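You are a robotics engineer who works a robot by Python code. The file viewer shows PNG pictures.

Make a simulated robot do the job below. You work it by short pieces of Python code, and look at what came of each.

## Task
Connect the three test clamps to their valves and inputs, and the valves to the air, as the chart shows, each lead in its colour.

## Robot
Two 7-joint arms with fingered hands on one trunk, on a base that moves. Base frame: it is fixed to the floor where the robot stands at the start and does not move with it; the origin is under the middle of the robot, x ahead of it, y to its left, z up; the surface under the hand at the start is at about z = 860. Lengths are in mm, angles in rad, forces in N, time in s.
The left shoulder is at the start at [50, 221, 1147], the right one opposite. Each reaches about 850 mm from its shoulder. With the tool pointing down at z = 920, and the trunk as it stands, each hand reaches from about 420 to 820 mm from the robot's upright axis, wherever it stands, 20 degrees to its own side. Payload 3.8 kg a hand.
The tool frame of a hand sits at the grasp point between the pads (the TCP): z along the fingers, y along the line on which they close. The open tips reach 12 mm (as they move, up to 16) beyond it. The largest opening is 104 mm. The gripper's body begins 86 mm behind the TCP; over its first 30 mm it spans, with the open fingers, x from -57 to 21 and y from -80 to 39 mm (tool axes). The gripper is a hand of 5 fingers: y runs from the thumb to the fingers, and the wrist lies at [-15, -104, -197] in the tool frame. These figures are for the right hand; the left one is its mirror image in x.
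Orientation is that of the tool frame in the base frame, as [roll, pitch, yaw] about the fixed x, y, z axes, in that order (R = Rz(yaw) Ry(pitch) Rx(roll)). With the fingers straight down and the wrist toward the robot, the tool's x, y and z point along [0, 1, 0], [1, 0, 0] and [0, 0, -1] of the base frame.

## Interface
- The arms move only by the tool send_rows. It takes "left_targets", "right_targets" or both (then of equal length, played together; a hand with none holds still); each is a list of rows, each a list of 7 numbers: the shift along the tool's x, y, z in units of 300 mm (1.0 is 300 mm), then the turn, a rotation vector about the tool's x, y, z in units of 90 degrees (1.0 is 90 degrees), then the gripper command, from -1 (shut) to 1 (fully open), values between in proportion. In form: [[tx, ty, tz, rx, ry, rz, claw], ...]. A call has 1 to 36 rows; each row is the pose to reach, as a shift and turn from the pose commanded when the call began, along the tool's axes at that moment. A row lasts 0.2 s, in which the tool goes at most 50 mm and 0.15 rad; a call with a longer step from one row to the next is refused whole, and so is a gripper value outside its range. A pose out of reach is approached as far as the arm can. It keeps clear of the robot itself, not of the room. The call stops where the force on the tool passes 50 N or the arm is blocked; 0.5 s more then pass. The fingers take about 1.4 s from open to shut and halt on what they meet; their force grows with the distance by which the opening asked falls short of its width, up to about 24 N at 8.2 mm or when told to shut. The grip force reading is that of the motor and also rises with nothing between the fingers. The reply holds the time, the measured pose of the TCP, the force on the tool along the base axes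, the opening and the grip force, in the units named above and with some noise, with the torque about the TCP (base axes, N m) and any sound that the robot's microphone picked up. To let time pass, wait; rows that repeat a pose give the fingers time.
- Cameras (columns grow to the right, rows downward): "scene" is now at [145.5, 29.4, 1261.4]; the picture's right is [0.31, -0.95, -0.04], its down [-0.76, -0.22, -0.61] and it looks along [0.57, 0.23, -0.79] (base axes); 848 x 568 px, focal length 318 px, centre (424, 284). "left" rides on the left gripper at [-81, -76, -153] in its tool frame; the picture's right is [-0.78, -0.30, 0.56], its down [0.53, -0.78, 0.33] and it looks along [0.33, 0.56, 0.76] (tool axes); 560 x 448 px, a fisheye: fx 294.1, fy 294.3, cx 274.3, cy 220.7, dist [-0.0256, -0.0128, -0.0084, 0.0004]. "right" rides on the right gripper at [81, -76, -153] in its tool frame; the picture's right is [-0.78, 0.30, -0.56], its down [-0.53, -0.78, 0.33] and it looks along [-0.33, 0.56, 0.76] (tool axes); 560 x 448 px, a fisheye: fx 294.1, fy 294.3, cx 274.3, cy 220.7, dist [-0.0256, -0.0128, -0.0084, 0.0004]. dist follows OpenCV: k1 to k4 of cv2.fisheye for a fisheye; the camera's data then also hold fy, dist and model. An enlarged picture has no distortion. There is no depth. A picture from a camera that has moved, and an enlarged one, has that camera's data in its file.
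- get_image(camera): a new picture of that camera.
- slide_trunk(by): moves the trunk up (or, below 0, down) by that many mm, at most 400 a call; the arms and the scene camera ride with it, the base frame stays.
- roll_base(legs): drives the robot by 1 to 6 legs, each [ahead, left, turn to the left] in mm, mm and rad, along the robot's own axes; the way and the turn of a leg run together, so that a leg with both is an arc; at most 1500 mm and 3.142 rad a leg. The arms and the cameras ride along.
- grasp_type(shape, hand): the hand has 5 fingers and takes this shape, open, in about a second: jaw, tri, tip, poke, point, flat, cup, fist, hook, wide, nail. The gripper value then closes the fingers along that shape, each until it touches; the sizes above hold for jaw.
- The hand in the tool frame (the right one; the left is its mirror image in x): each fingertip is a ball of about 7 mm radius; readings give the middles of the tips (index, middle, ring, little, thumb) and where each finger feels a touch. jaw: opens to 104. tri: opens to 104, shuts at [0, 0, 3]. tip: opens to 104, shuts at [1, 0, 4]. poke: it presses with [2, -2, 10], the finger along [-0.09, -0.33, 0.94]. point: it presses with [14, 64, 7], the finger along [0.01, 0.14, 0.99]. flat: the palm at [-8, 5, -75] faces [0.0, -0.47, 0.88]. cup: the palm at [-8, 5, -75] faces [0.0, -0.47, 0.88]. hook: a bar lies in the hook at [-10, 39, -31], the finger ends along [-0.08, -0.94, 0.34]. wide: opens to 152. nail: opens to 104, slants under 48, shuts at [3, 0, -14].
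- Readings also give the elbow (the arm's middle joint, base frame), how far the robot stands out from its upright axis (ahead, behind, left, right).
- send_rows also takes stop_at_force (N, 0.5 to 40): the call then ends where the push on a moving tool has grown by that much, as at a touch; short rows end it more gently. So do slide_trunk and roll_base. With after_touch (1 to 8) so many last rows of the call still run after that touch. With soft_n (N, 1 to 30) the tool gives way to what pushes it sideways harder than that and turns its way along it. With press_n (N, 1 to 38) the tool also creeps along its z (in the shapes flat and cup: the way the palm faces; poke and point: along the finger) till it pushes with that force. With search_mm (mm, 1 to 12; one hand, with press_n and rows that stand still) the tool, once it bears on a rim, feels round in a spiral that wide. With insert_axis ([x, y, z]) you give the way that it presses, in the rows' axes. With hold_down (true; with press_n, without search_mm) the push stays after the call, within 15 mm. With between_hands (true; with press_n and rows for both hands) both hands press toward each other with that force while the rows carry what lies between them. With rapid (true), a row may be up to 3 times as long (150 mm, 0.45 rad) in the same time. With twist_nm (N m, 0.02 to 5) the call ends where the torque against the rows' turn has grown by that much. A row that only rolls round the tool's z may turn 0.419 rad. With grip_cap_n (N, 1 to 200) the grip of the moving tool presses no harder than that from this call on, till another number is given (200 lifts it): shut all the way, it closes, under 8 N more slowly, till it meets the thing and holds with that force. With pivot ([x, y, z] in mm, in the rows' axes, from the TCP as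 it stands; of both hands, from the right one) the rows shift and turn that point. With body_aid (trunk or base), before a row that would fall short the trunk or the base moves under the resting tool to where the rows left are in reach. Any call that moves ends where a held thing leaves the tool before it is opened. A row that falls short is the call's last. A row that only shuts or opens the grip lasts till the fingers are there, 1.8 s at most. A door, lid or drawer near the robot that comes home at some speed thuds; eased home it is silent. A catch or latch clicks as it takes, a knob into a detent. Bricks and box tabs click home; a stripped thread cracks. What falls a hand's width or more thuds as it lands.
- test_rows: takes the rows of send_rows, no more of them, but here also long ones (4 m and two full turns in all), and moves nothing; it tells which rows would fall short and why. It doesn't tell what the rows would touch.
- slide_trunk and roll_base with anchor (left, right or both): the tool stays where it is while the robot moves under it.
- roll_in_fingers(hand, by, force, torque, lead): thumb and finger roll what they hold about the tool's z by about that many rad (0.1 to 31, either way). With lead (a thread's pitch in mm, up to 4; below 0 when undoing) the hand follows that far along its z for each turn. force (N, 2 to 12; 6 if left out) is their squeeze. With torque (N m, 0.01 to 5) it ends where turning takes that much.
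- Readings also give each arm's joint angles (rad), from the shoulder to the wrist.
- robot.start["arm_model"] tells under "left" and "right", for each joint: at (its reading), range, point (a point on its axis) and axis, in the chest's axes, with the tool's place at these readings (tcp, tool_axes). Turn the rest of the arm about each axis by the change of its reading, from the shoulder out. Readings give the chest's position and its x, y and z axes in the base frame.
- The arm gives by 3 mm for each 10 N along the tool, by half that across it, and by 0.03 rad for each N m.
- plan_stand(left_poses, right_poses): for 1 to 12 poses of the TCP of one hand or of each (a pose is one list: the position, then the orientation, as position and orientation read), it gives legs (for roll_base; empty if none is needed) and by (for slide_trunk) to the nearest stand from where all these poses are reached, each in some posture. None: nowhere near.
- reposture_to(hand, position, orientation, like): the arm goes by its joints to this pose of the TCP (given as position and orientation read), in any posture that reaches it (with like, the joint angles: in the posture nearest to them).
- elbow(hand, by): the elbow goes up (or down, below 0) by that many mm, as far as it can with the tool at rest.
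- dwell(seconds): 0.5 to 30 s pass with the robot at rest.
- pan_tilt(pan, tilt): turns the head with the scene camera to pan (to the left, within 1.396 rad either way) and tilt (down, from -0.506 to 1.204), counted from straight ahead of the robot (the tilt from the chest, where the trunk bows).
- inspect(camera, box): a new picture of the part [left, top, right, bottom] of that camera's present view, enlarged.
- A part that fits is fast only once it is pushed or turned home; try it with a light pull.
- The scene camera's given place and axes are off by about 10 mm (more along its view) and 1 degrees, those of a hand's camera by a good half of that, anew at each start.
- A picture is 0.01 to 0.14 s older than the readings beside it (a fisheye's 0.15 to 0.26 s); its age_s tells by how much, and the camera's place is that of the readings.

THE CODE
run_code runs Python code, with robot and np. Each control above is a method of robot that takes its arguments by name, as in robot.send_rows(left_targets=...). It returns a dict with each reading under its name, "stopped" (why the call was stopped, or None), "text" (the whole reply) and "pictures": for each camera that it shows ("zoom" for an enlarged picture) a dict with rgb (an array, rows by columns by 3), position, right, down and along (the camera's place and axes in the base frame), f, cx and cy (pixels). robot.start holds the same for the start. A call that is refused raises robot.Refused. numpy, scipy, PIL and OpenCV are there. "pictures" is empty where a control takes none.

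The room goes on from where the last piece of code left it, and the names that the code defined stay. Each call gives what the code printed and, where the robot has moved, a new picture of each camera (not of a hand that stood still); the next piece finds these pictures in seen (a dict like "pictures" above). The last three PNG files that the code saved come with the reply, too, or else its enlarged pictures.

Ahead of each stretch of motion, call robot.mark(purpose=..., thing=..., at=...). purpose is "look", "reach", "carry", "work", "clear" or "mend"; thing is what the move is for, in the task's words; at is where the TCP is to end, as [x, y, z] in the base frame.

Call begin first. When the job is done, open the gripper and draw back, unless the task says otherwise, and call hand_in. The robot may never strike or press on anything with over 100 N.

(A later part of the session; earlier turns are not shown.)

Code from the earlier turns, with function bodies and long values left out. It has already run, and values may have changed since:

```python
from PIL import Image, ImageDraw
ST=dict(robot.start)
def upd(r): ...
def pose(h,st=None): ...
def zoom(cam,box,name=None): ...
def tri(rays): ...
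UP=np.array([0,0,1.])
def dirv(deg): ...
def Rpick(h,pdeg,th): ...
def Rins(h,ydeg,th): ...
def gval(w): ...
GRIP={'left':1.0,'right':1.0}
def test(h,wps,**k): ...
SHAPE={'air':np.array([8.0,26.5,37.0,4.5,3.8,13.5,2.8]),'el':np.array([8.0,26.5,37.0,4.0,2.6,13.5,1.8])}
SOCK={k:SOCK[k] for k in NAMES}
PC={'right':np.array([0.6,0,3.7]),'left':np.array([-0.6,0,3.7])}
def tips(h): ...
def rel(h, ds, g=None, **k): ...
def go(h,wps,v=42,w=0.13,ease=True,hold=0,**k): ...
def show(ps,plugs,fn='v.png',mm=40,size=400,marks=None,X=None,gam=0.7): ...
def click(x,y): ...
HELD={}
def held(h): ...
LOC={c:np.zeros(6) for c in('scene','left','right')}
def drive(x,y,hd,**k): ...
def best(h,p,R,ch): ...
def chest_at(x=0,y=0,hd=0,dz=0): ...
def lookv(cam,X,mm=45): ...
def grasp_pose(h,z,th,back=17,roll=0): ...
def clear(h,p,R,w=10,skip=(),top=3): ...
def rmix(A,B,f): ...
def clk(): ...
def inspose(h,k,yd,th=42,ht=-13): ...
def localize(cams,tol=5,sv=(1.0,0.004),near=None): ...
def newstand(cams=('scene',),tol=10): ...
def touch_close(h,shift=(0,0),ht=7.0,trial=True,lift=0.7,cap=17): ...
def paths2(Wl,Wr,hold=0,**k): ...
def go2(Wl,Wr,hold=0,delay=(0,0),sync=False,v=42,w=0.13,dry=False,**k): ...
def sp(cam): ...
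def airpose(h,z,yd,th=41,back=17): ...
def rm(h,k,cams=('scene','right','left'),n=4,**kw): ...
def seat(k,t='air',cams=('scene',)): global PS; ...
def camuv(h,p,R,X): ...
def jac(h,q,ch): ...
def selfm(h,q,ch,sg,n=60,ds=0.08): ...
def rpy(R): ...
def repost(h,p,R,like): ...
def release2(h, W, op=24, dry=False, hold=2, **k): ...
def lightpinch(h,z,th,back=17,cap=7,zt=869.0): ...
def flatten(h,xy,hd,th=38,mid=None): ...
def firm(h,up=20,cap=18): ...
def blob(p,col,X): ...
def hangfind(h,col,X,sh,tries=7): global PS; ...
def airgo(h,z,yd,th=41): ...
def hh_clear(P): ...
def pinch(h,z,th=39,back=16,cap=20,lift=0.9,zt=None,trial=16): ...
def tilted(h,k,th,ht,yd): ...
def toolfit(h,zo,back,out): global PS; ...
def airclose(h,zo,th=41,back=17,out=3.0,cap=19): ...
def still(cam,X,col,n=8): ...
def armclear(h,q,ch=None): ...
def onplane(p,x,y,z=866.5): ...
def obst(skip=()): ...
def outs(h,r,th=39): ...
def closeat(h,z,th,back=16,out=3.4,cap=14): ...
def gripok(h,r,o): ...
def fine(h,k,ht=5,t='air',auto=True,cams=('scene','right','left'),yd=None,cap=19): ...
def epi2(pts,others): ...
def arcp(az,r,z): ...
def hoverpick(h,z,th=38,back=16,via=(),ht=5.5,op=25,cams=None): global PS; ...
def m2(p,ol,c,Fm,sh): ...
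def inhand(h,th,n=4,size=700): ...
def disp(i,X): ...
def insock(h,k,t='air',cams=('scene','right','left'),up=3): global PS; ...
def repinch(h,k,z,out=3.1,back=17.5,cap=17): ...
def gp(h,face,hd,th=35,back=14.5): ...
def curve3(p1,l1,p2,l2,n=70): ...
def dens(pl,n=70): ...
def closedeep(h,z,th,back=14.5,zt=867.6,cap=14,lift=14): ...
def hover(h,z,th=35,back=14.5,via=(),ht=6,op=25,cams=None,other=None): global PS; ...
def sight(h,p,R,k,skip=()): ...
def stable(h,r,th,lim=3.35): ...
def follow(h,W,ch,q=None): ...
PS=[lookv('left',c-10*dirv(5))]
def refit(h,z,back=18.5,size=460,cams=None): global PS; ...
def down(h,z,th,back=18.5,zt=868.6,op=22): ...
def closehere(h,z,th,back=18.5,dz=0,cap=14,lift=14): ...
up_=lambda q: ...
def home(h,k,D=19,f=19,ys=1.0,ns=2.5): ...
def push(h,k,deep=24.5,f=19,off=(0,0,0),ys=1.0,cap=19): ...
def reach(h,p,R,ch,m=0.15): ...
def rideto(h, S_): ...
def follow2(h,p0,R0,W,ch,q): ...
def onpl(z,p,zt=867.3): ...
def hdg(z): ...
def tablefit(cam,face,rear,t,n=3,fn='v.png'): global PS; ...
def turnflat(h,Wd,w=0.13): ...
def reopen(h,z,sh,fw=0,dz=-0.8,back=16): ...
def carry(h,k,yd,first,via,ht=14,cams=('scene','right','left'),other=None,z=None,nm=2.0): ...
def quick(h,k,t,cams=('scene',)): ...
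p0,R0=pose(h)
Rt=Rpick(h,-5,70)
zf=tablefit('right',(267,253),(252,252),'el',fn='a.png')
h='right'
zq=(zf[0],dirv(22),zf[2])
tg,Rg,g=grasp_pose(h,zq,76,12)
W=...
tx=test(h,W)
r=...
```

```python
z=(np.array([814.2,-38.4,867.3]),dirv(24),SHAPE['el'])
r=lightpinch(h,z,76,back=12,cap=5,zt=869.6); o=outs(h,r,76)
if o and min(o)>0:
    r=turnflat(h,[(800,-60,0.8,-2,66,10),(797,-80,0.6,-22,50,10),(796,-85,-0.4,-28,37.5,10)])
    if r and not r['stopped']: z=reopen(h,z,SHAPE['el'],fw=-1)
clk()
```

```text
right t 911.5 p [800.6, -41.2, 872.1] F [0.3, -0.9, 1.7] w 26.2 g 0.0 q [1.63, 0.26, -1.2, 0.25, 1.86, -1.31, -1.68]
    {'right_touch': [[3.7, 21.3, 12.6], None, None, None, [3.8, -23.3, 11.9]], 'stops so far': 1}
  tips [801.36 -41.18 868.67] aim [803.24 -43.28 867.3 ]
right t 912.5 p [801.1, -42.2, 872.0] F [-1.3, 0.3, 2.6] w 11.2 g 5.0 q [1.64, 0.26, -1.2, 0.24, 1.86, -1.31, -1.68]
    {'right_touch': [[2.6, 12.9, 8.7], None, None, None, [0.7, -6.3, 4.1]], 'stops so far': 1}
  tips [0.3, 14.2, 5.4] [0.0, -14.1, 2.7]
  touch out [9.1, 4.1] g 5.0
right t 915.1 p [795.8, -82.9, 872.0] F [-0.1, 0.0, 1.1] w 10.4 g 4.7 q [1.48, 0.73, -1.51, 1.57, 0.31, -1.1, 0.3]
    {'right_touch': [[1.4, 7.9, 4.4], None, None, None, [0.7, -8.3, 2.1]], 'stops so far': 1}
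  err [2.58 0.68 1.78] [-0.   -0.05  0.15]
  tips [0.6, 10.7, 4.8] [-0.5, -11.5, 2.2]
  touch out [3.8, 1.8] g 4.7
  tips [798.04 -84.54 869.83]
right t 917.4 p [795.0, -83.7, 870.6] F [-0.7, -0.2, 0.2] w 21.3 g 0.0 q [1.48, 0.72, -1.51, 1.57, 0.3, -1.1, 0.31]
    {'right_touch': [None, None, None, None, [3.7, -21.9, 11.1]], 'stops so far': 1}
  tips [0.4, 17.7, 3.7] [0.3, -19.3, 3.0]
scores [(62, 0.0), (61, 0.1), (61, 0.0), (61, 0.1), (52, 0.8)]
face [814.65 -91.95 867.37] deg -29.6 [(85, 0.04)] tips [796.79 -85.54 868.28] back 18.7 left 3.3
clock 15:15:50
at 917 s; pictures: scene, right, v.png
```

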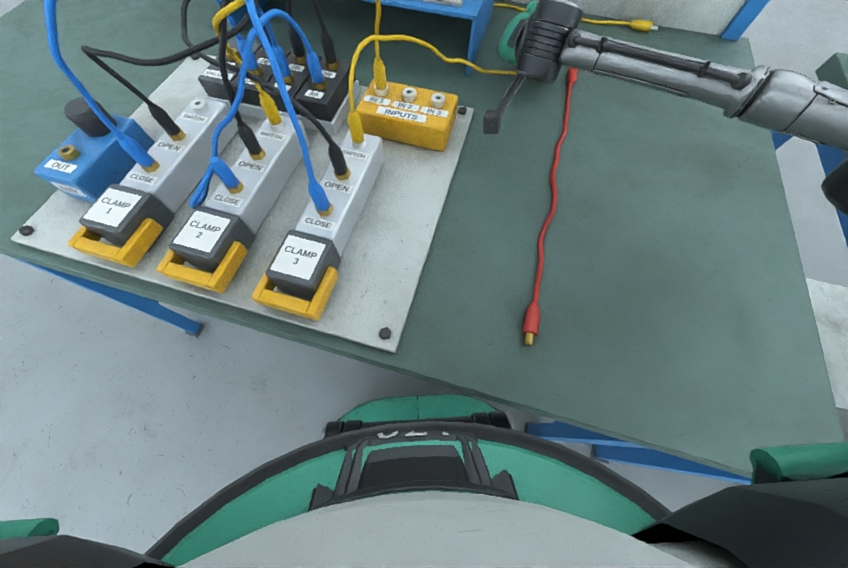

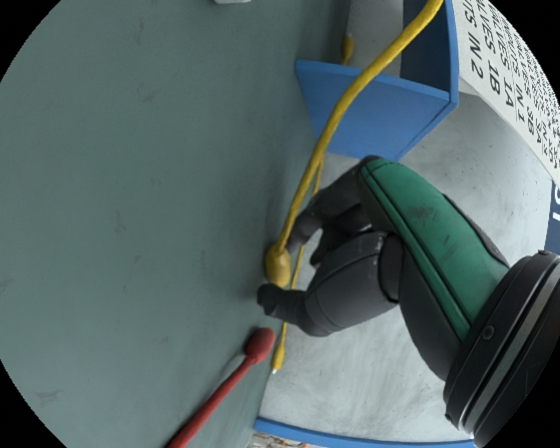

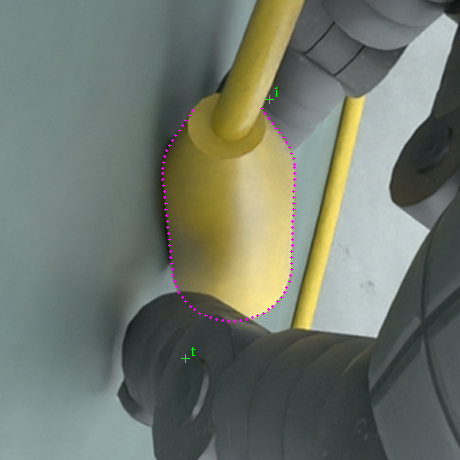

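```python
for yd in (0,15,30): print(yd,clear(h,*inspose(h,'IN2',yd,40),skip=('IN2',),top=3))
cand=[]
for x in (400,480,560):
    for y in (60,130,200):
        p_=np.array([x,y,1200.]); R_=Rins('left',20,45); s=sight('left',p_,R_,'IN2'); cand.append((s[0][0],x,y,s[1],s[2],s[3].tolist()))
print(sorted(cand)[::-1][:4], sight('left',*pose('left'),'IN2'))
r,o=closehere(h,z,37.5,back=17.5,dz=-0.1)
if o: LOC[h]=np.zeros(6); z=inhand(h,37.5,size=420)
clk()
```

```text
0 {'nutIN3': ('k', 24), 'IN1': ('t', 25), 'nutIN1': ('t', 32)}
15 {'IN1': ('i', 26), 'nutIN3': ('k', 28), 'nutIN1': ('i', 32)}
30 {'IN1': ('i', 23), 'nutIN3': ('t', 29), 'nutIN1': ('i', 29)}
[(33, 480, 60, 474, 16, [391.0, 82.0, 1365.0]), (33, 400, 60, 511, 8, [311.0, 82.0, 1365.0]), (32, 560, 60, 449, 26, [471.0, 82.0, 1365.0]), (30, 400, 130, 520, 10, [311.0, 152.0, 1365.0])] ((30, 'IN1'), 561, 20, array([ 247.,  158., 1372.]))
right t 918.9 p [796.3, -81.1, 871.1] F [-0.8, 0.6, 1.6] w 9.9 g 6.6 q [1.48, 0.72, -1.51, 1.56, 0.3, -1.09, 0.3]
    {'right_touch': [[1.1, 7.5, 5.9], None, None, None, [-0.4, -7.9, 2.9]], 'stops so far': 1}
  tips [1.2, 10.8, 3.7] [-0.3, -14.0, 3.0]
  touch out [4.5, 1.4] g 6.6
  tips [797.66 -83.63 868.71]
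right t 920.0 p [797.5, -81.5, 882.9] F [0.9, 0.0, -0.2] w 11.6 g 5.9 q [1.5, 0.72, -1.5, 1.57, 0.33, -1.11, 0.28]
    {'right_touch': [[0.2, 6.3, 3.2], None, None, None, [0.3, -9.6, 2.8]], 'stops so far': 1}
  tips [0.8, 12.7, 4.3] [-0.3, -14.0, 3.0]
  touch out [2.1, 1.9] g 5.9
scores [(41, 0.0), (41, 0.5), (41, 0.1), (41, 0.2)]
face [-9.3   0.53 17.47] axis [-0.61  0.    0.79] theta 37.7 back [16.6 17. ] plug out 3.31 tips out [3.26 1.6 ] [(70, 0.05)]
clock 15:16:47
at 920 s; pictures: scene, right, v.png
```

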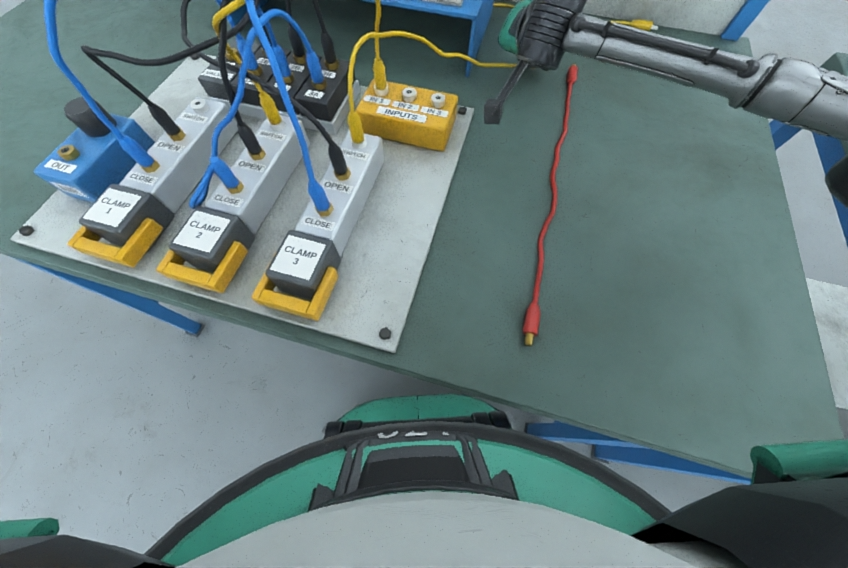

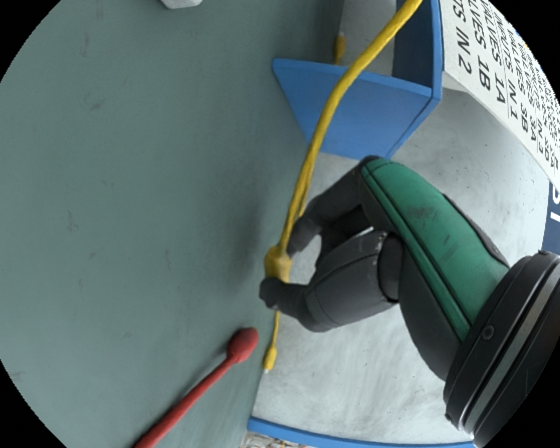

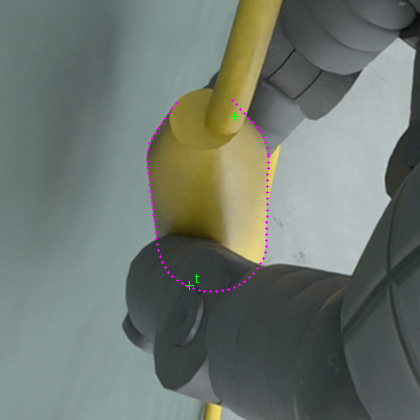

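```python
z=carry('right','IN2',28,np.array([-25,-5,42.]),[(690,-70,1015,0.6),(595,15,1035,0.97)],z=z); clk()
```

```text
right t 921.6 p [771.1, -84.1, 927.2] F [-0.4, 0.1, 0.5] w 11.6 g 6.0 q [1.53, 0.79, -1.36, 1.66, 0.56, -1.19, 0.3]
    {'right_touch': [[-0.1, 6.3, 3.8], None, None, None, [0.0, -9.7, 2.8]], 'stops so far': 1}
  err [-1.4  2.4  2.3] [-0.62  0.18 -0.12]
  tips [0.8, 12.7, 4.3] [-0.3, -14.0, 3.0]
  touch out [2.2, 1.7] g 6.0
right t 925.8 p [577.9, 47.0, 958.6] F [-0.5, 0.0, 0.1] w 11.6 g 5.6 q [1.28, 0.75, -1.04, 1.91, 0.96, -1.03, 1.34]
    {'right_touch': [[0.3, 6.4, 3.0], None, None, None, [-0.3, -9.1, 3.3]], 'stops so far': 1}
  err [-0.09 -1.21 -2.12] [ 0.31 -0.5  -0.04]
  tips [0.8, 12.7, 4.3] [-0.3, -14.0, 3.0]
  touch out [2.1, 1.8] g 5.6
scene n=3 was 0.10 now 0.05/0.06 ; right n=0 ; left n=0
scores [(67, 0.0), (57, 3.0), (53, 3.5), (40, 7.3)]
tool face [-7.63 -1.52 12.56] axis [-0.64  0.01  0.77] | base axis [ 0.04 -0.02 -1.  ] fit [(54, 0.17), (52, 0.16), (95, 0.1)]
tip - socket [-0.49 -3.88 14.8 ]
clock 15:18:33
at 926 s; pictures: scene, right, v.png
```

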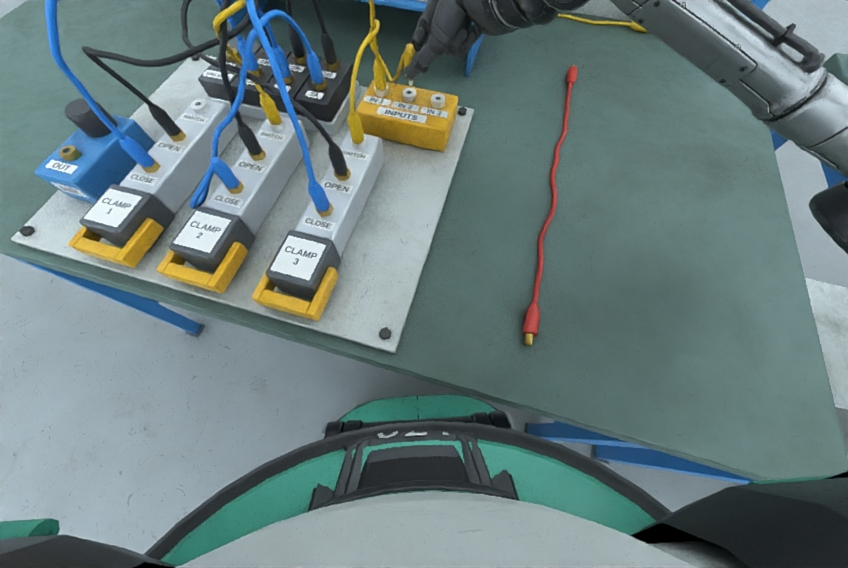

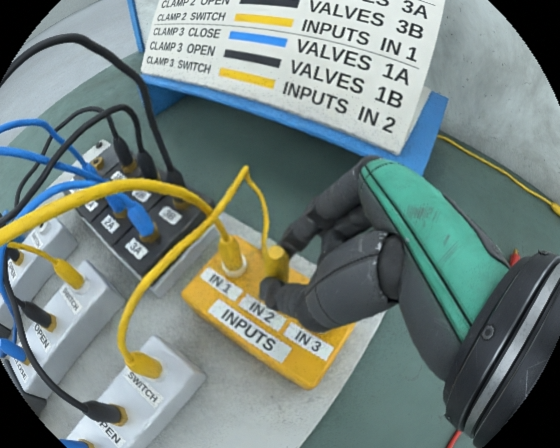

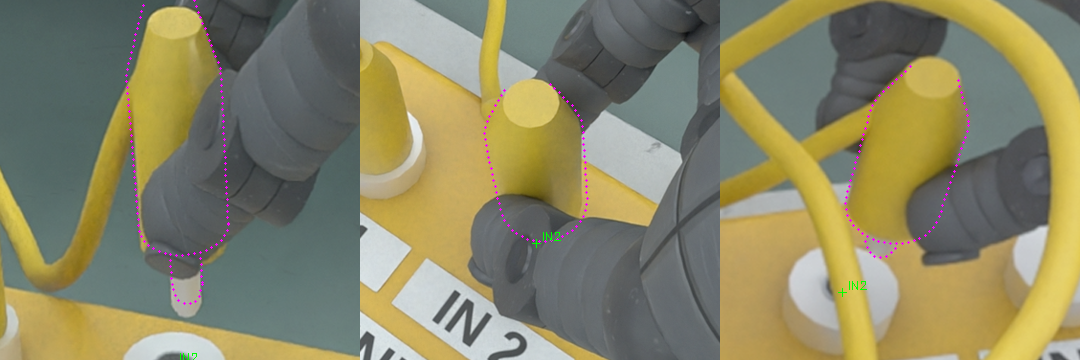

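```python
c,a,sh=held(h); tip=c+13*a; print(disp(0,tip),disp(2,tip),disp(2,SOCK['IN2']))
X_,e=tri([click(186,309),click(*(np.array([879,249])+disp(2,SOCK['IN2'])-[838,288]))]); print(X_-SOCK['IN2'],e,tip-SOCK['IN2'])
p,R=pose(h); d=(X_-tip)*0.85
if np.linalg.norm(d)<5:
    HELD[h]=(HELD[h][0]+R.T@d,HELD[h][1],HELD[h][2]); print(HELD[h][0]); r=quick('right','IN2','el',cams=('scene',))
clk()
```

```text
[187.55 295.31] [879.4  247.48] [842.37 292.08]
[-1.46 -4.46 13.49] [0.6013502224840935, 0.6013502224841158] [-0.49 -3.88 14.8 ]
[-8.35 -2.49 13.4 ]
right t 926.9 p [581.8, 51.3, 951.3] F [-0.2, -0.4, 0.2] w 11.6 g 6.8 q [1.25, 0.74, -1.03, 1.88, 0.98, -0.99, 1.33]
    {'right_touch': [[0.1, 6.9, 3.6], None, None, None, [0.2, -9.3, 3.0]], 'stops so far': 1}
  err [1.54 0.61 0.5 ] [ 0.17  0.14 -0.08]
right t 929.0 p [580.2, 49.3, 941.7] F [-0.1, -0.2, 1.8] w 10.5 g 11.6 q [1.23, 0.75, -1.04, 1.89, 0.96, -0.97, 1.33]
    {'right_touch': [[0.5, 6.8, 3.9], None, None, None, [0.3, -9.4, 3.4]], 'stops so far': 1}
  tip-socket by reading [-0.1  -1.21 -3.09]
right t 931.1 p [581.3, 47.9, 929.5] F [0.4, 0.2, 13.7] w 11.1 g 14.0 q [1.2, 0.76, -1.04, 1.88, 0.94, -0.94, 1.32]
    {'right_touch': [[5.9, 7.5, 3.6], None, None, None, [2.1, -9.7, 2.9]], 'heard': 'snap', 'stops so far': 1}
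  tip-socket by reading [  1.02  -2.51 -15.29] HEARD snap
  tips [7.4, 9.6, 4.7] [1.2, -12.6, 2.6]
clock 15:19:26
at 931 s; pictures: scene, right, v.png
```

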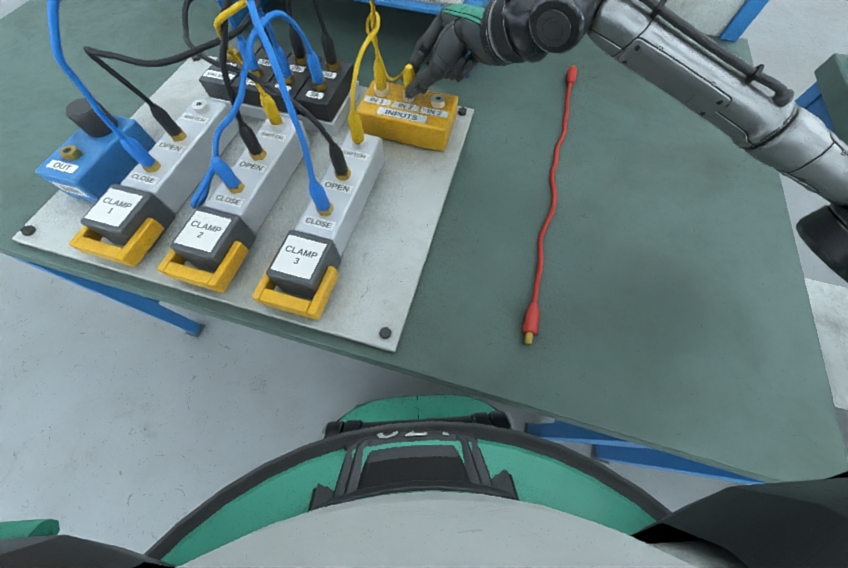

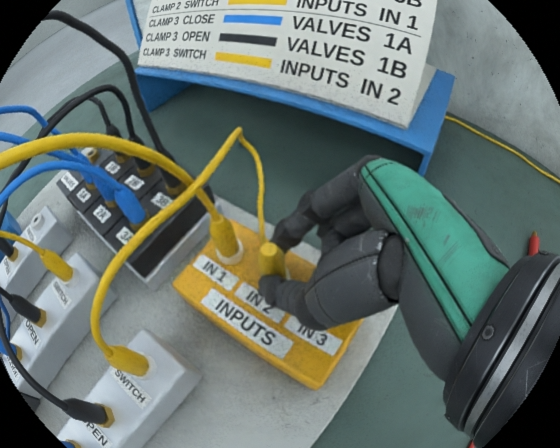

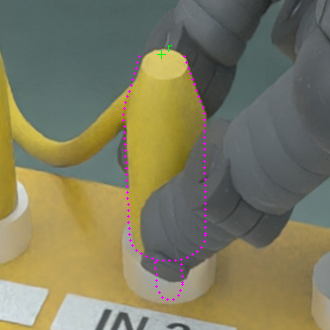

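```python
h='right'; p0,R0=pose(h); Rt=Rpick(h,-18,45)
W=[(p0+[8,-22,16],R0,gval(24),12),(np.array([600,-35,990.]),R0,gval(24),30),(np.array([700,-170,1020.]),rmix(R0,Rt,0.6),gval(30),44),(np.array([900,-170,950.]),Rt,gval(34),40)]
tx=test(h,W); print(tx[:200])
if tx.startswith('every'):
    r=release2(h,W,hold=1); LOC['right']=np.zeros(6)
    ps=zoom('scene',[480,0,760,90]); ps['vw']=np.zeros(6); Image.fromarray(np.asarray(ps['rgb'])).save('a.png'); clk()
```

```text
every row is in reach
right fingertips at the last pose, as now bent (base frame): [[900.0, -161.0, 935.0], [864.0, -161.0, 990.0], [870.0, -166.0, 1008.0], [875.0, -168.0, 1019.0], [895.0, -183.0, 94
right t 936.7 p [899.2, -171.5, 952.6] F [-0.2, -0.5, 0.3] w 32.8 g 0.1 q [1.47, 0.87, -1.14, 1.3, 0.9, -0.84, -0.51]
    {'stops so far': 1}
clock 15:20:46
at 937 s; pictures: scene, right, a.png
```

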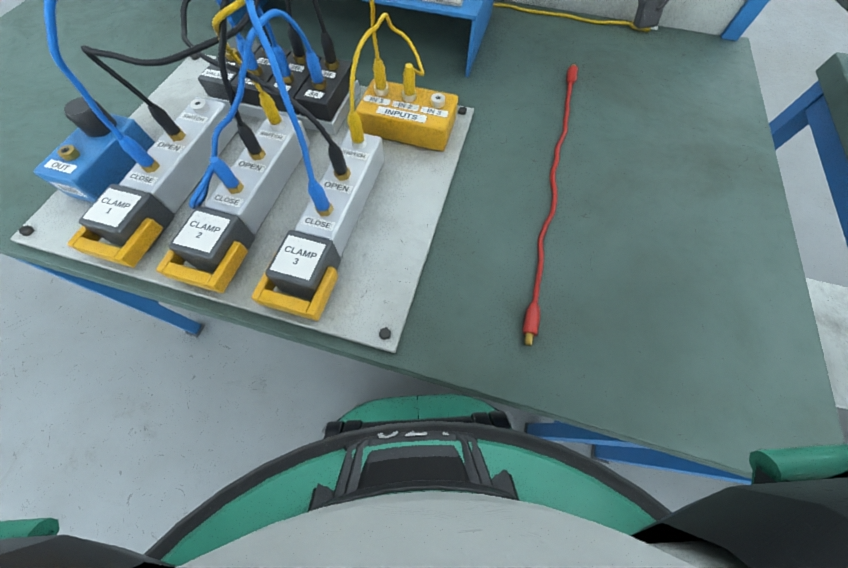

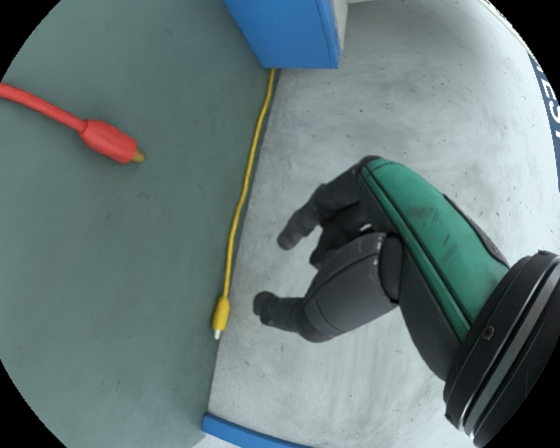

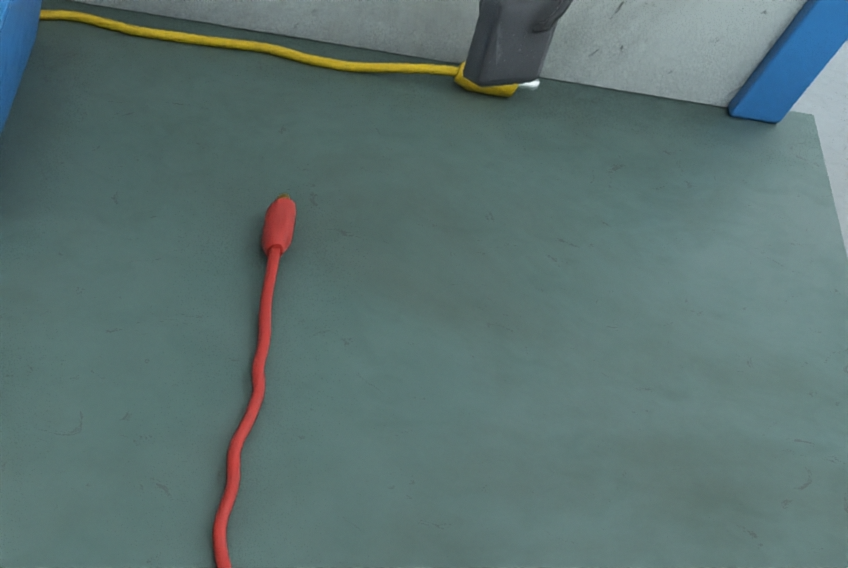

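```python
pr=zoom('right',[170,130,330,360]); pr['bytool']=True; pr['vw']=np.zeros(6); Image.fromarray(np.asarray(pr['rgb'])).save('a.png'); print(np.asarray(pr['rgb']).shape)
Wl_=[onplane(ps,*q,859.3) for q in [(110,4),(300,37),(455,63),(600,86),(725,106)]]; print(np.round(Wl_).tolist())
wn=dirv(10.4); wd=np.mean([w@wn for w in Wl_]); print('wall',[round(w@wn,1) for w in Wl_])
for q in [(80,16),(150,33),(260,47),(310,59),(350,66),(400,68),(450,70)]:
    X=onplane(ps,*q,862); print(np.round(X),round(wd-X@wn,1),end=' | ')
X=onplane(ps,490,84,867.3); print('plug',np.round(X),round(wd-X@wn,1))
for hd_,th_ in ((-20,42),(-25,35)):
    R_=Rpick(h,hd_,th_); print(hd_,th_,test(h,[(np.array([1005,-125,900.]),R_,0,40),(np.array([1005,-125,870.]),R_,0,40)])[:260])
```

```text
(560, 560, 3)
[[1002.0, 27.0, 859.0], [1022.0, -99.0, 859.0], [1039.0, -197.0, 859.0], [1057.0, -286.0, 859.0], [1071.0, -361.0, 859.0]]
wall [np.float64(990.0), np.float64(987.6), np.float64(986.8), np.float64(987.7), np.float64(988.2)]
[972.  38. 862.] 25.2 | [974. -10. 862.] 31.7 | [992. -79. 862.] 26.7 | [ 993. -112.  862.] 31.1 | [ 998. -137.  862.] 31.5 | [1011. -166.  862.] 24.2 | [1023. -196.  862.] 16.8 | plug [1007. -221.  867.] 37.6
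-20 42 right hand would fall short: row 4, 5, 6 (row 4: the arm is stretched; short by 16.0 mm and 0.0 rad; the last pose is in reach with the trunk moved by -150.0 mm; with body_aid the robot looks for a place from which the rows are in reach)
right fingertips at th
-25 35 right hand would fall short: row 4, 5, 6 (row 4: the arm is stretched; short by 7.0 mm and 0.017 rad; the last pose is in reach with the trunk moved by -150.0 mm; with body_aid the robot looks for a place from which the rows are in reach)
right fingertips at t
at 937 s; pictures: scene, a.png
```

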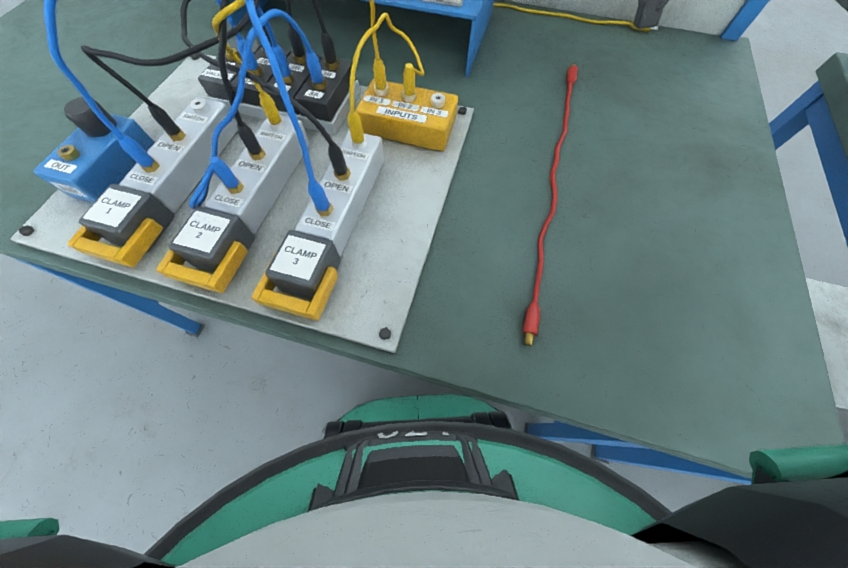

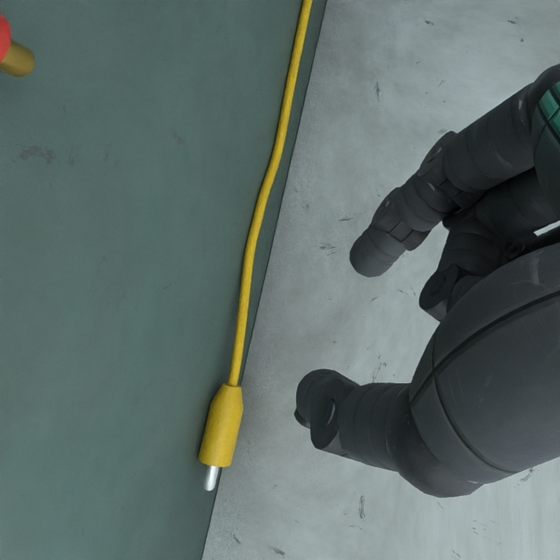

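```python
for q in [(283,130),(268,185),(250,255),(234,380)]: X=onplane(pr,*q,862); print(np.round(X),round(X@wn,1),end=' | ')
for q in [(306,90),(283,195),(262,275),(210,520)]: X=onplane(pr,*q,859.3); print('wall',np.round(X),round(X@wn,1),end=' | ')
robot.mark(purpose='reach',thing='yellow lead',at=[1000,-125,870])
r=drive(74,-235,47,anchor='right'); print(pose('right')[0],pose('left')[0])
R_=Rpick(h,-22,42); print(test(h,[(np.array([1005,-125,900.]),R_,0,40),(np.array([1005,-125,870.]),R_,0,40)])[:200]); clk()
```

```text
[999. -72. 862.] 969.4 | [1001. -102.  862.] 966.5 | [1006. -139.  862.] 964.3 | [1031. -198.  862.] 978.7 | wall [1017.  -38.  859.] 993.0 | wall [1028.  -97.  859.] 993.9 | wall [1033. -142.  859.] 990.0 | wall [1060. -269.  859.] 994.1 | base [70.2, -234.8, 0.833] took 3.3 None None
[ 899.4 -162.   952.9] [ 174.4  228.5 1198.7]
every row is in reach
right fingertips at the last pose, as now bent (base frame): [[1016.0, -104.0, 867.0], [975.0, -118.0, 907.0], [979.0, -123.0, 925.0], [981.0, -125.0, 938.0], [997.0, -149.0, 867
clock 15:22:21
at 940 s; pictures: scene, right, left
```

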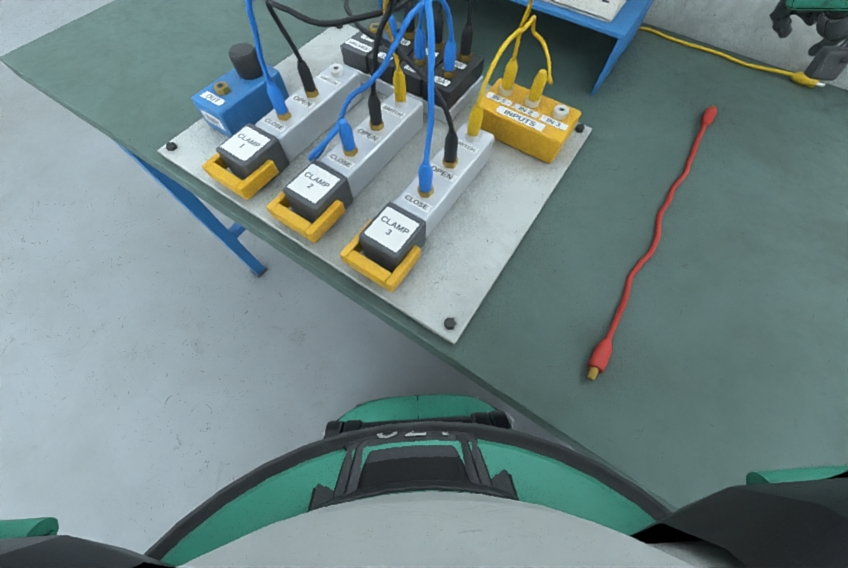

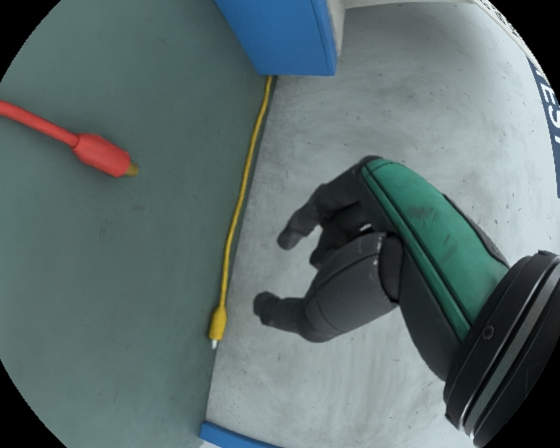

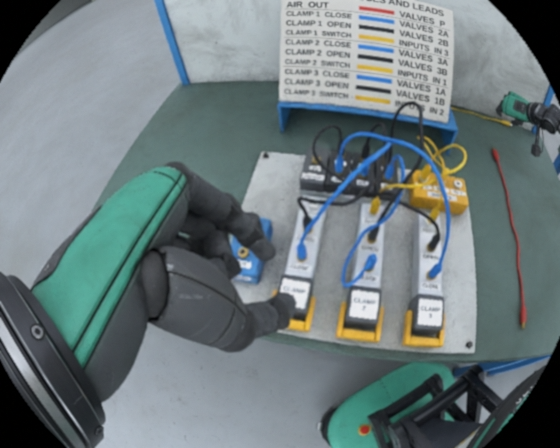

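```python
R_=Rpick(h,-22,42); tl=PC[h]; g=np.array([998,-122,884.])
W=[(g+[-30,-8,30]-R_@tl,R_,gval(34),30),(g-R_@tl,R_,gval(34),10)]
r=go(h,W,hold=2); t=tips(h); print(t,t@wn); LOC[h]=np.zeros(6)
pr=lookv('right',t.mean(0)-[0,0,15],mm=60); show([pr],[],X=t.mean(0)-[0,0,15],size=600,mm=55,marks={'i':t[0],'t':t[1],'i0':np.r_[t[0][:2],859.3],'t0':np.r_[t[1][:2],859.3]}); clk()
```

```text
right t 942.6 p [995.0, -121.7, 887.4] F [-0.3, -0.2, -0.7] w 32.8 g 0.0 q [1.36, 0.98, -1.12, 0.9, 0.87, -0.59, -0.52]
    {'stops so far': 1}
  err [-0.82 -0.58  0.48] [0.2  0.03 0.05]
[[1006.75 -100.33  884.58]
 [ 988.34 -145.85  885.56]] [972.1  945.77]
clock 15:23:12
at 943 s; pictures: scene, right, v.png
```

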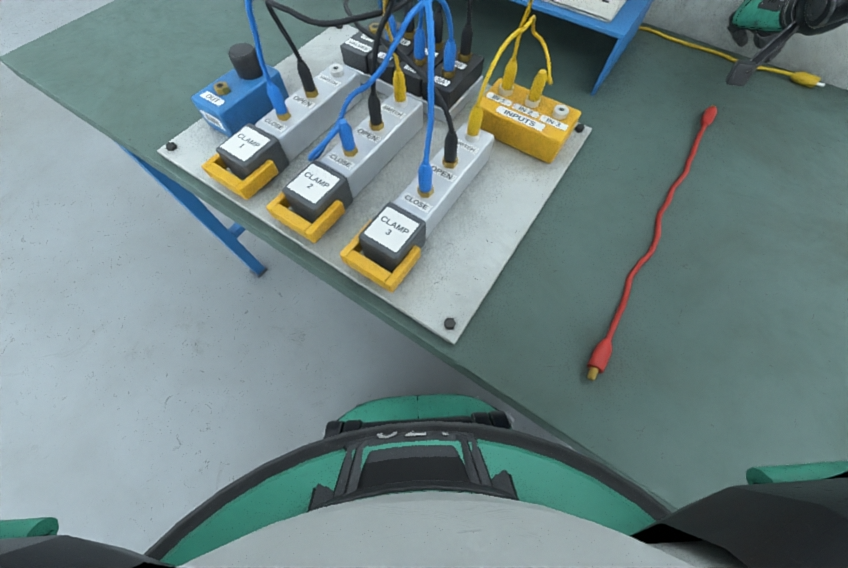

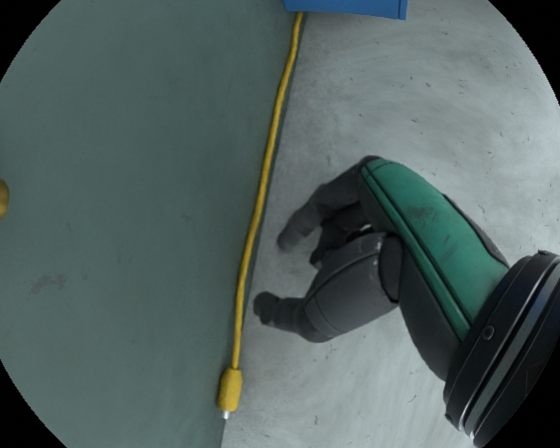

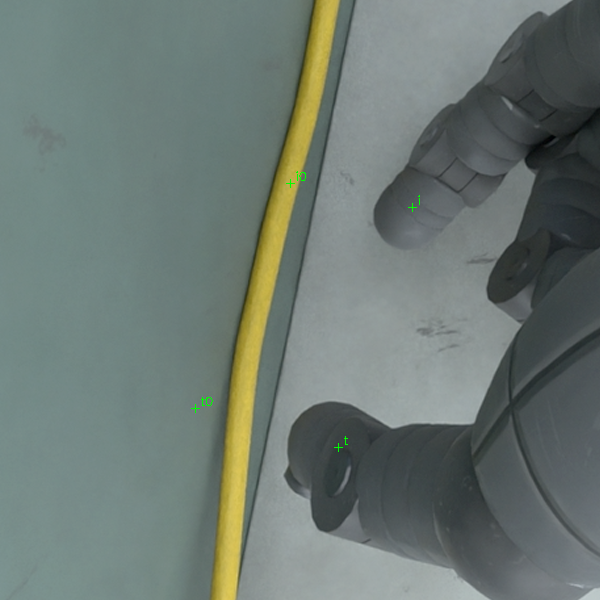

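```python
d=5*wn; r=rel(h,[d*0.6+[0,0,-3],d+[0,0,-7],d+[0,0,-11],d+[0,0,-14],d+[0,0,-15.5],d+[0,0,-16.8],d+[0,0,-18]],stop_at_force=2.5); t=tips(h); print(t,t@wn)
if t[0][2]<870.2:
    zt=t.mean(0)[2]+0.3; p,R=pose(h); tl=R.T@(t.mean(0)-p)
    W=[(np.array([x,y,zt])-Rpick(h,a,42)@tl,Rpick(h,a,42),gval(26),v_) for x,y,a,v_ in ((965,-135,-26,12),(880,-190,-40,26),(760,-270,-50,28),(640,-335,-50,26))]
    tx=test(h,W); print(tx[:100])
    if tx.startswith('every'):
        robot.mark(purpose='carry',thing='yellow lead',at=W[-1][0].tolist()); r=go(h,W,hold=1); print(tips(h))
clk()
```

```text
right t 944.1 p [999.9, -120.7, 870.6] F [0.6, -0.2, 1.7] w 32.7 g 0.0 q [1.35, 0.94, -1.12, 0.82, 0.88, -0.55, -0.55]
    {'right_touch': [[3.5, 25.8, 12.0], None, None, None, [3.3, -28.3, 11.9]], 'stops so far': 1}
[[1011.65  -99.34  867.78]
 [ 993.5  -145.07  869.42]] [977.1  950.99]
right hand would fall short: row 18, 19, 20 (row 18: joint 4 at its end (1 is at the shoulder); shor
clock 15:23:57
at 944 s; pictures: scene, right
```

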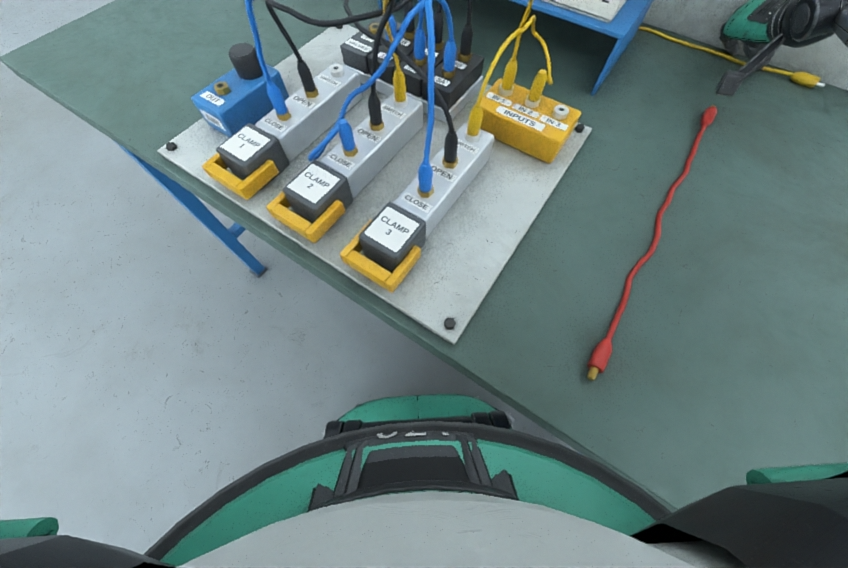

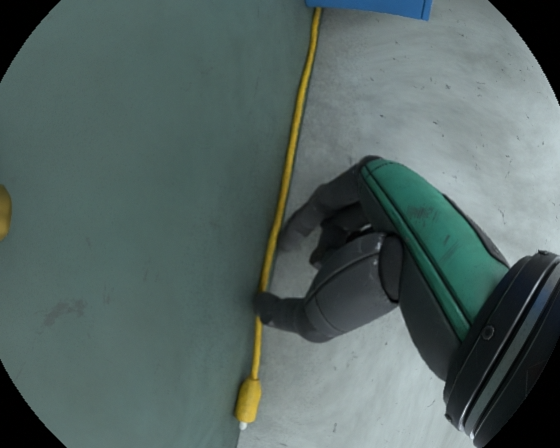

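```python
W=[(np.array([x,y,zt])-Rpick(h,a,b)@tl,Rpick(h,a,b),gval(26),v_) for x,y,a,b,v_ in ((965,-135,-26,42,12),(880,-190,-38,44,26),(770,-262,-45,50,28),(690,-305,-45,54,24))]
tx=test(h,W); print(tx[:100])
if tx.startswith('every'):
    robot.mark(purpose='carry',thing='yellow lead',at=W[-1][0].tolist()); r=go(h,W,hold=1); print(tips(h))
clk()
```

```text
every row is in reach
right fingertips at the last pose, as now bent (base frame): [[707.0, -288.0, 
right t 945.6 p [972.9, -129.6, 870.7] F [-0.7, -0.4, 2.0] w 23.3 g 0.0 q [1.27, 1.05, -1.11, 1.07, 0.69, -0.64, -0.26]
   STOPPED: stopped in row 5 (right hand): the held thing left the tool; the commanded pose is now the measured one {'right_touch': [[1.8, 28.3, 13.6], None, None, None, [3.0, -26.6, 12.3]], 'stops so far': 1}
  err [284.43 173.31  -0.79] [ -6.77 -10.14  20.05]
[[ 987.52 -108.81  868.23]
 [ 965.81 -151.    869.11]]
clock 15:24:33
at 946 s; pictures: scene, right
```

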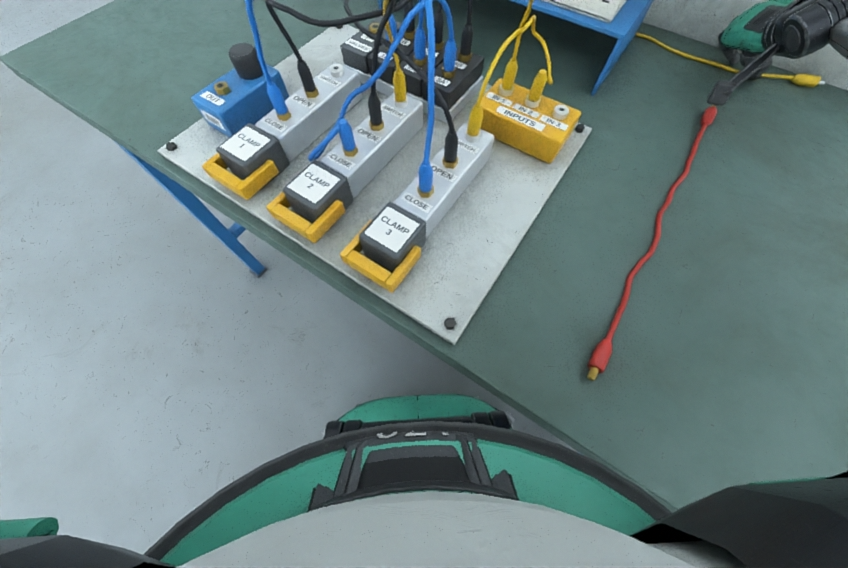

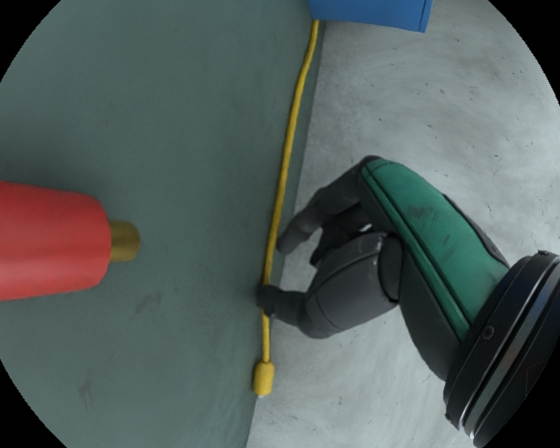

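```python
GRIP[h]=gval(26)
W=[(np.array([x,y,zt+0.2])-Rpick(h,a,b)@tl,Rpick(h,a,b),gval(26),v_) for x,y,a,b,v_ in ((880,-190,-38,44,24),(770,-262,-45,50,28),(690,-305,-45,54,24))]
r=go(h,W,hold=1); print(tips(h)); clk()
```

```text
right t 949.3 p [686.6, -303.2, 871.8] F [-0.9, -0.2, 0.8] w 22.3 g 2.6 q [1.03, 2.05, -1.26, 2.43, 0.5, -0.97, 0.83]
    {'right_touch': [None, None, None, None, [5.1, -19.6, 11.7]], 'stops so far': 1}
  err [-1.87 -0.29  0.11] [ 0.01 -0.23 -0.12]
[[ 697.82 -292.77  869.26]
 [ 674.43 -316.48  870.12]]
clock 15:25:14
at 949 s; pictures: scene, right
```

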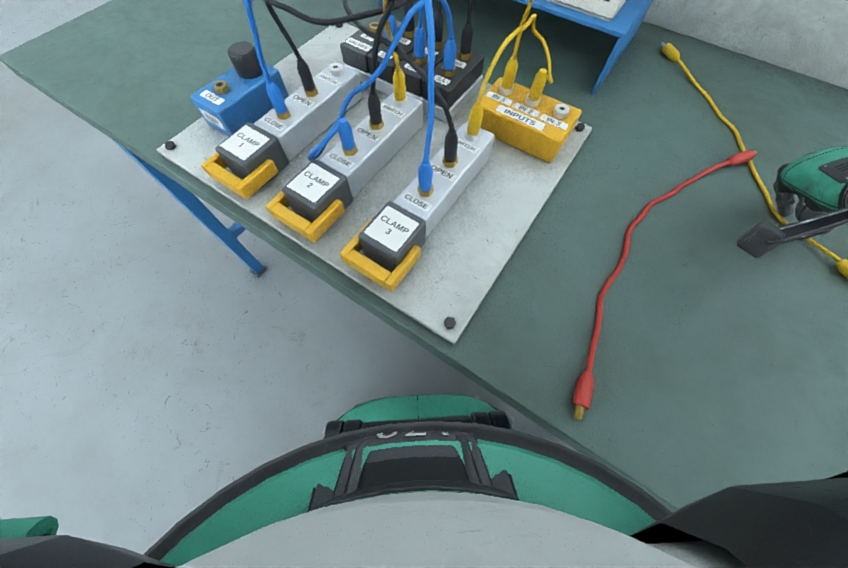

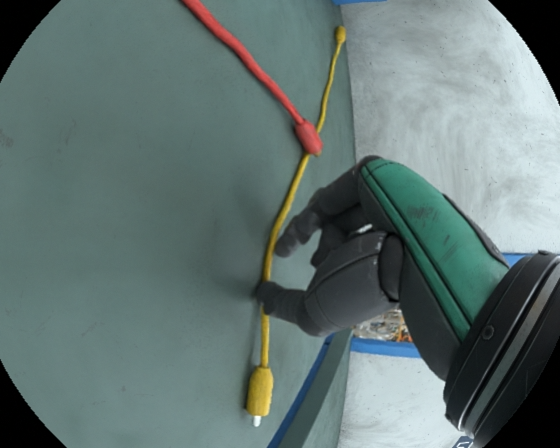

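```python
LOC['scene']=np.zeros(6); ps=sp('scene'); ps['vw']=np.zeros(6); pr=sp('right')
for n_,q,zz_ in (('redf',(753,153),871),('redr',(728,161),869),('c1',(742,148),862),('c2',(757,178),862),('c3',(775,210),862),('farf',(666,47),867),('farr',(679,60),867),('rednf',(581,404),867),('rednr',(587,370),867)): print(n_,np.round(onplane(ps,*q,zz_)),end=' | ')
print('near',onplane(pr,258,412,867.3),onplane(pr,264,366,867.3))
c1=onplane(ps,742,148,862); c2=onplane(ps,757,178,862); u=(c1-c2)/np.linalg.norm(c1-c2); v=np.cross(u,UP); s0=c1-u*72; s0[2]=zt+0.4; print(s0,u,v)
R_=Rpick(h,-45,54); W=[(s0-R_@tl,R_,gval(26),20),(s0+v*56-R_@tl,R_,gval(26),14),(s0+v*50+[0,0,45]-R_@tl,R_,gval(26),20)]
tx=test(h,W); print(tx[:100])
if tx.startswith('every'):
    robot.mark(purpose='mend',thing='yellow lead',at=W[1][0].tolist()); r=go(h,W,hold=1)
clk()
```

```text
redf [ 767. -221.  871.] | redr [ 729. -202.  869.] | c1 [ 782. -207.  862.] | c2 [ 738. -246.  862.] | c3 [ 698. -286.  862.] | farf [927.  -7. 867.] | farr [907. -42. 867.] | rednf [ 298. -231.  867.] | rednr [ 332. -217.  867.] | near [ 658.17 -405.14  867.3 ] [ 668.94 -368.95  867.3 ]
[ 727.86 -255.07  869.3 ] [0.75 0.66 0.  ] [ 0.66 -0.75  0.  ]
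every row is in reach
right fingertips at the last pose, as now bent (base frame): [[773.0, -281.0, 
right t 951.7 p [765.1, -294.1, 877.8] F [-0.2, -0.4, -0.4] w 22.0 g 0.0 q [1.0, 1.9, -1.14, 2.14, 0.64, -0.9, 0.63]
   STOPPED: stopped in row 10 (right hand): the held thing left the tool; the commanded pose is now the measured one {'stops so far': 1}
  err [  5.58  -3.73 -39.09] [-0.1   0.2   0.24]
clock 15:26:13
at 952 s; pictures: scene, right
```

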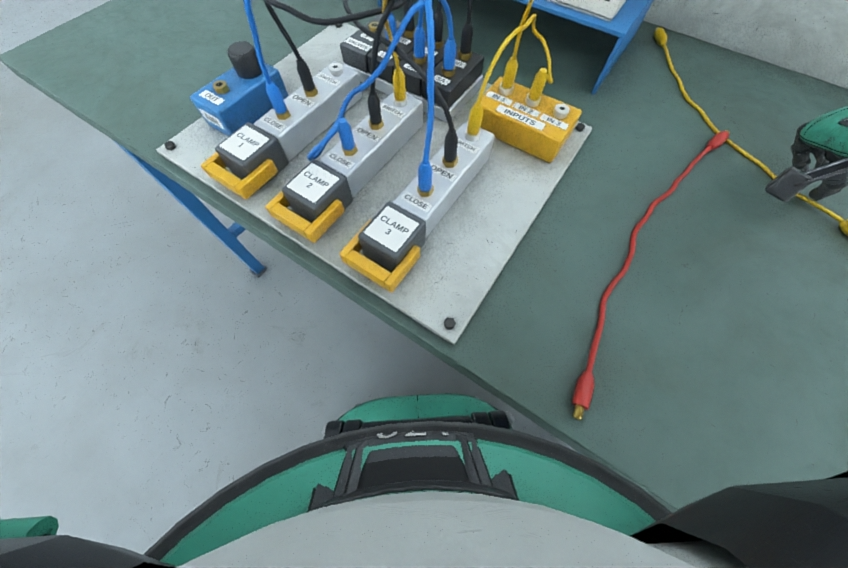

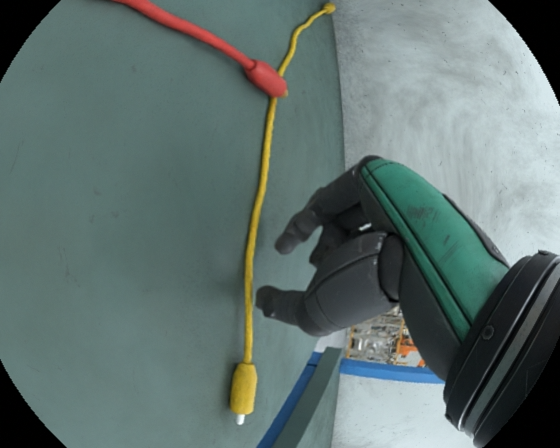

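```python
GRIP[h]=gval(26); LOC[h]=np.zeros(6); pr=sp('right'); ps=sp('scene'); ps['vw']=np.zeros(6)
rm_=onplane(pr,266,78,870); print('red',rm_,onplane(ps,719,139,870),'near',onplane(pr,242,410,867.3),onplane(pr,247,362,867.3))
nf=onplane(pr,242,410,867.3); nr=onplane(pr,247,362,867.3); zn=(nf,(nf-nr)/np.linalg.norm(nf-nr),SHAPE['el']); print(hdg(zn))
u=dirv(100); s0=np.r_[rm_[:2],875.0]; R_=Rpick(h,-10,56)
W=[(s0-u*55+[0,0,22]-R_@tl,R_,gval(2),24),(s0-u*34-R_@tl,R_,gval(2),12),(s0+u*42-R_@tl,R_,gval(2),16),(s0+u*15+[0,0,45]-R_@tl,R_,gval(10),20)]
tg,Rg,g=grasp_pose(h,zn,78,12)
W2=[(tg+[10,20,60],Rg,gval(25),34),(tg+[0,0,28],Rg,gval(25),18),(tg+[0,0,9],Rg,gval(25),8)]
tx=test(h,W+W2); print(tx[:300])
if tx.startswith('every'):
    robot.mark(purpose='mend',thing='red lead',at=W[2][0].tolist()); r=go(h,W)
    if not r['stopped'] or 'left the tool' in r['stopped']:
        robot.mark(purpose='reach',thing='yellow lead',at=tg.tolist()); r=go(h,W2,hold=2); z=refit(h,zn); z=onpl(z,PS[0]); print(z[0])
clk()
```

```text
red [ 757.23 -175.31  870.  ] [ 761.07 -173.33  870.  ] near [ 726.9  -388.34  867.3 ] [ 736.66 -351.88  867.3 ]
-104.98991085043698
every row is in reach
right fingertips at the last pose, as now bent (base frame): [[747.0, -383.0, 876.0], [726.0, -376.0, 927.0], [718.0, -388.0, 939.0], [715.0, -397.0, 948.0], [708.0, -372.0, 877.0]]
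right t 955.5 p [752.2, -161.7, 920.3] F [0.1, 0.2, -0.1] w 11.0 g 0.1 q [0.9, 1.75, -0.84, 2.05, 1.12, -0.67, -0.13]
    {'stops so far': 1}
  err [-0.06 -1.98 -2.38] [ 0.08  0.01 -0.18]
right t 960.0 p [729.7, -376.1, 881.9] F [-0.1, 1.0, 0.4] w 25.8 g 0.2 q [1.02, 1.98, -1.12, 2.1, 0.98, -1.28, 1.41]
    {'stops so far': 1}
  err [-0.35  0.47  1.86] [-0.22 -0.27  0.23]
scores [(86, 0.0), (86, 0.1), (84, 0.3), (81, 1.6), (73, 2.6)]
face [ 724.67 -389.91  864.44] deg -107.6 [(118, 0.04)] tips [ 729.22 -376.22  878.16] back 14.2 left -0.2
[ 723.59 -387.15  867.3 ]
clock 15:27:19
at 960 s; pictures: scene, right, v.png
```

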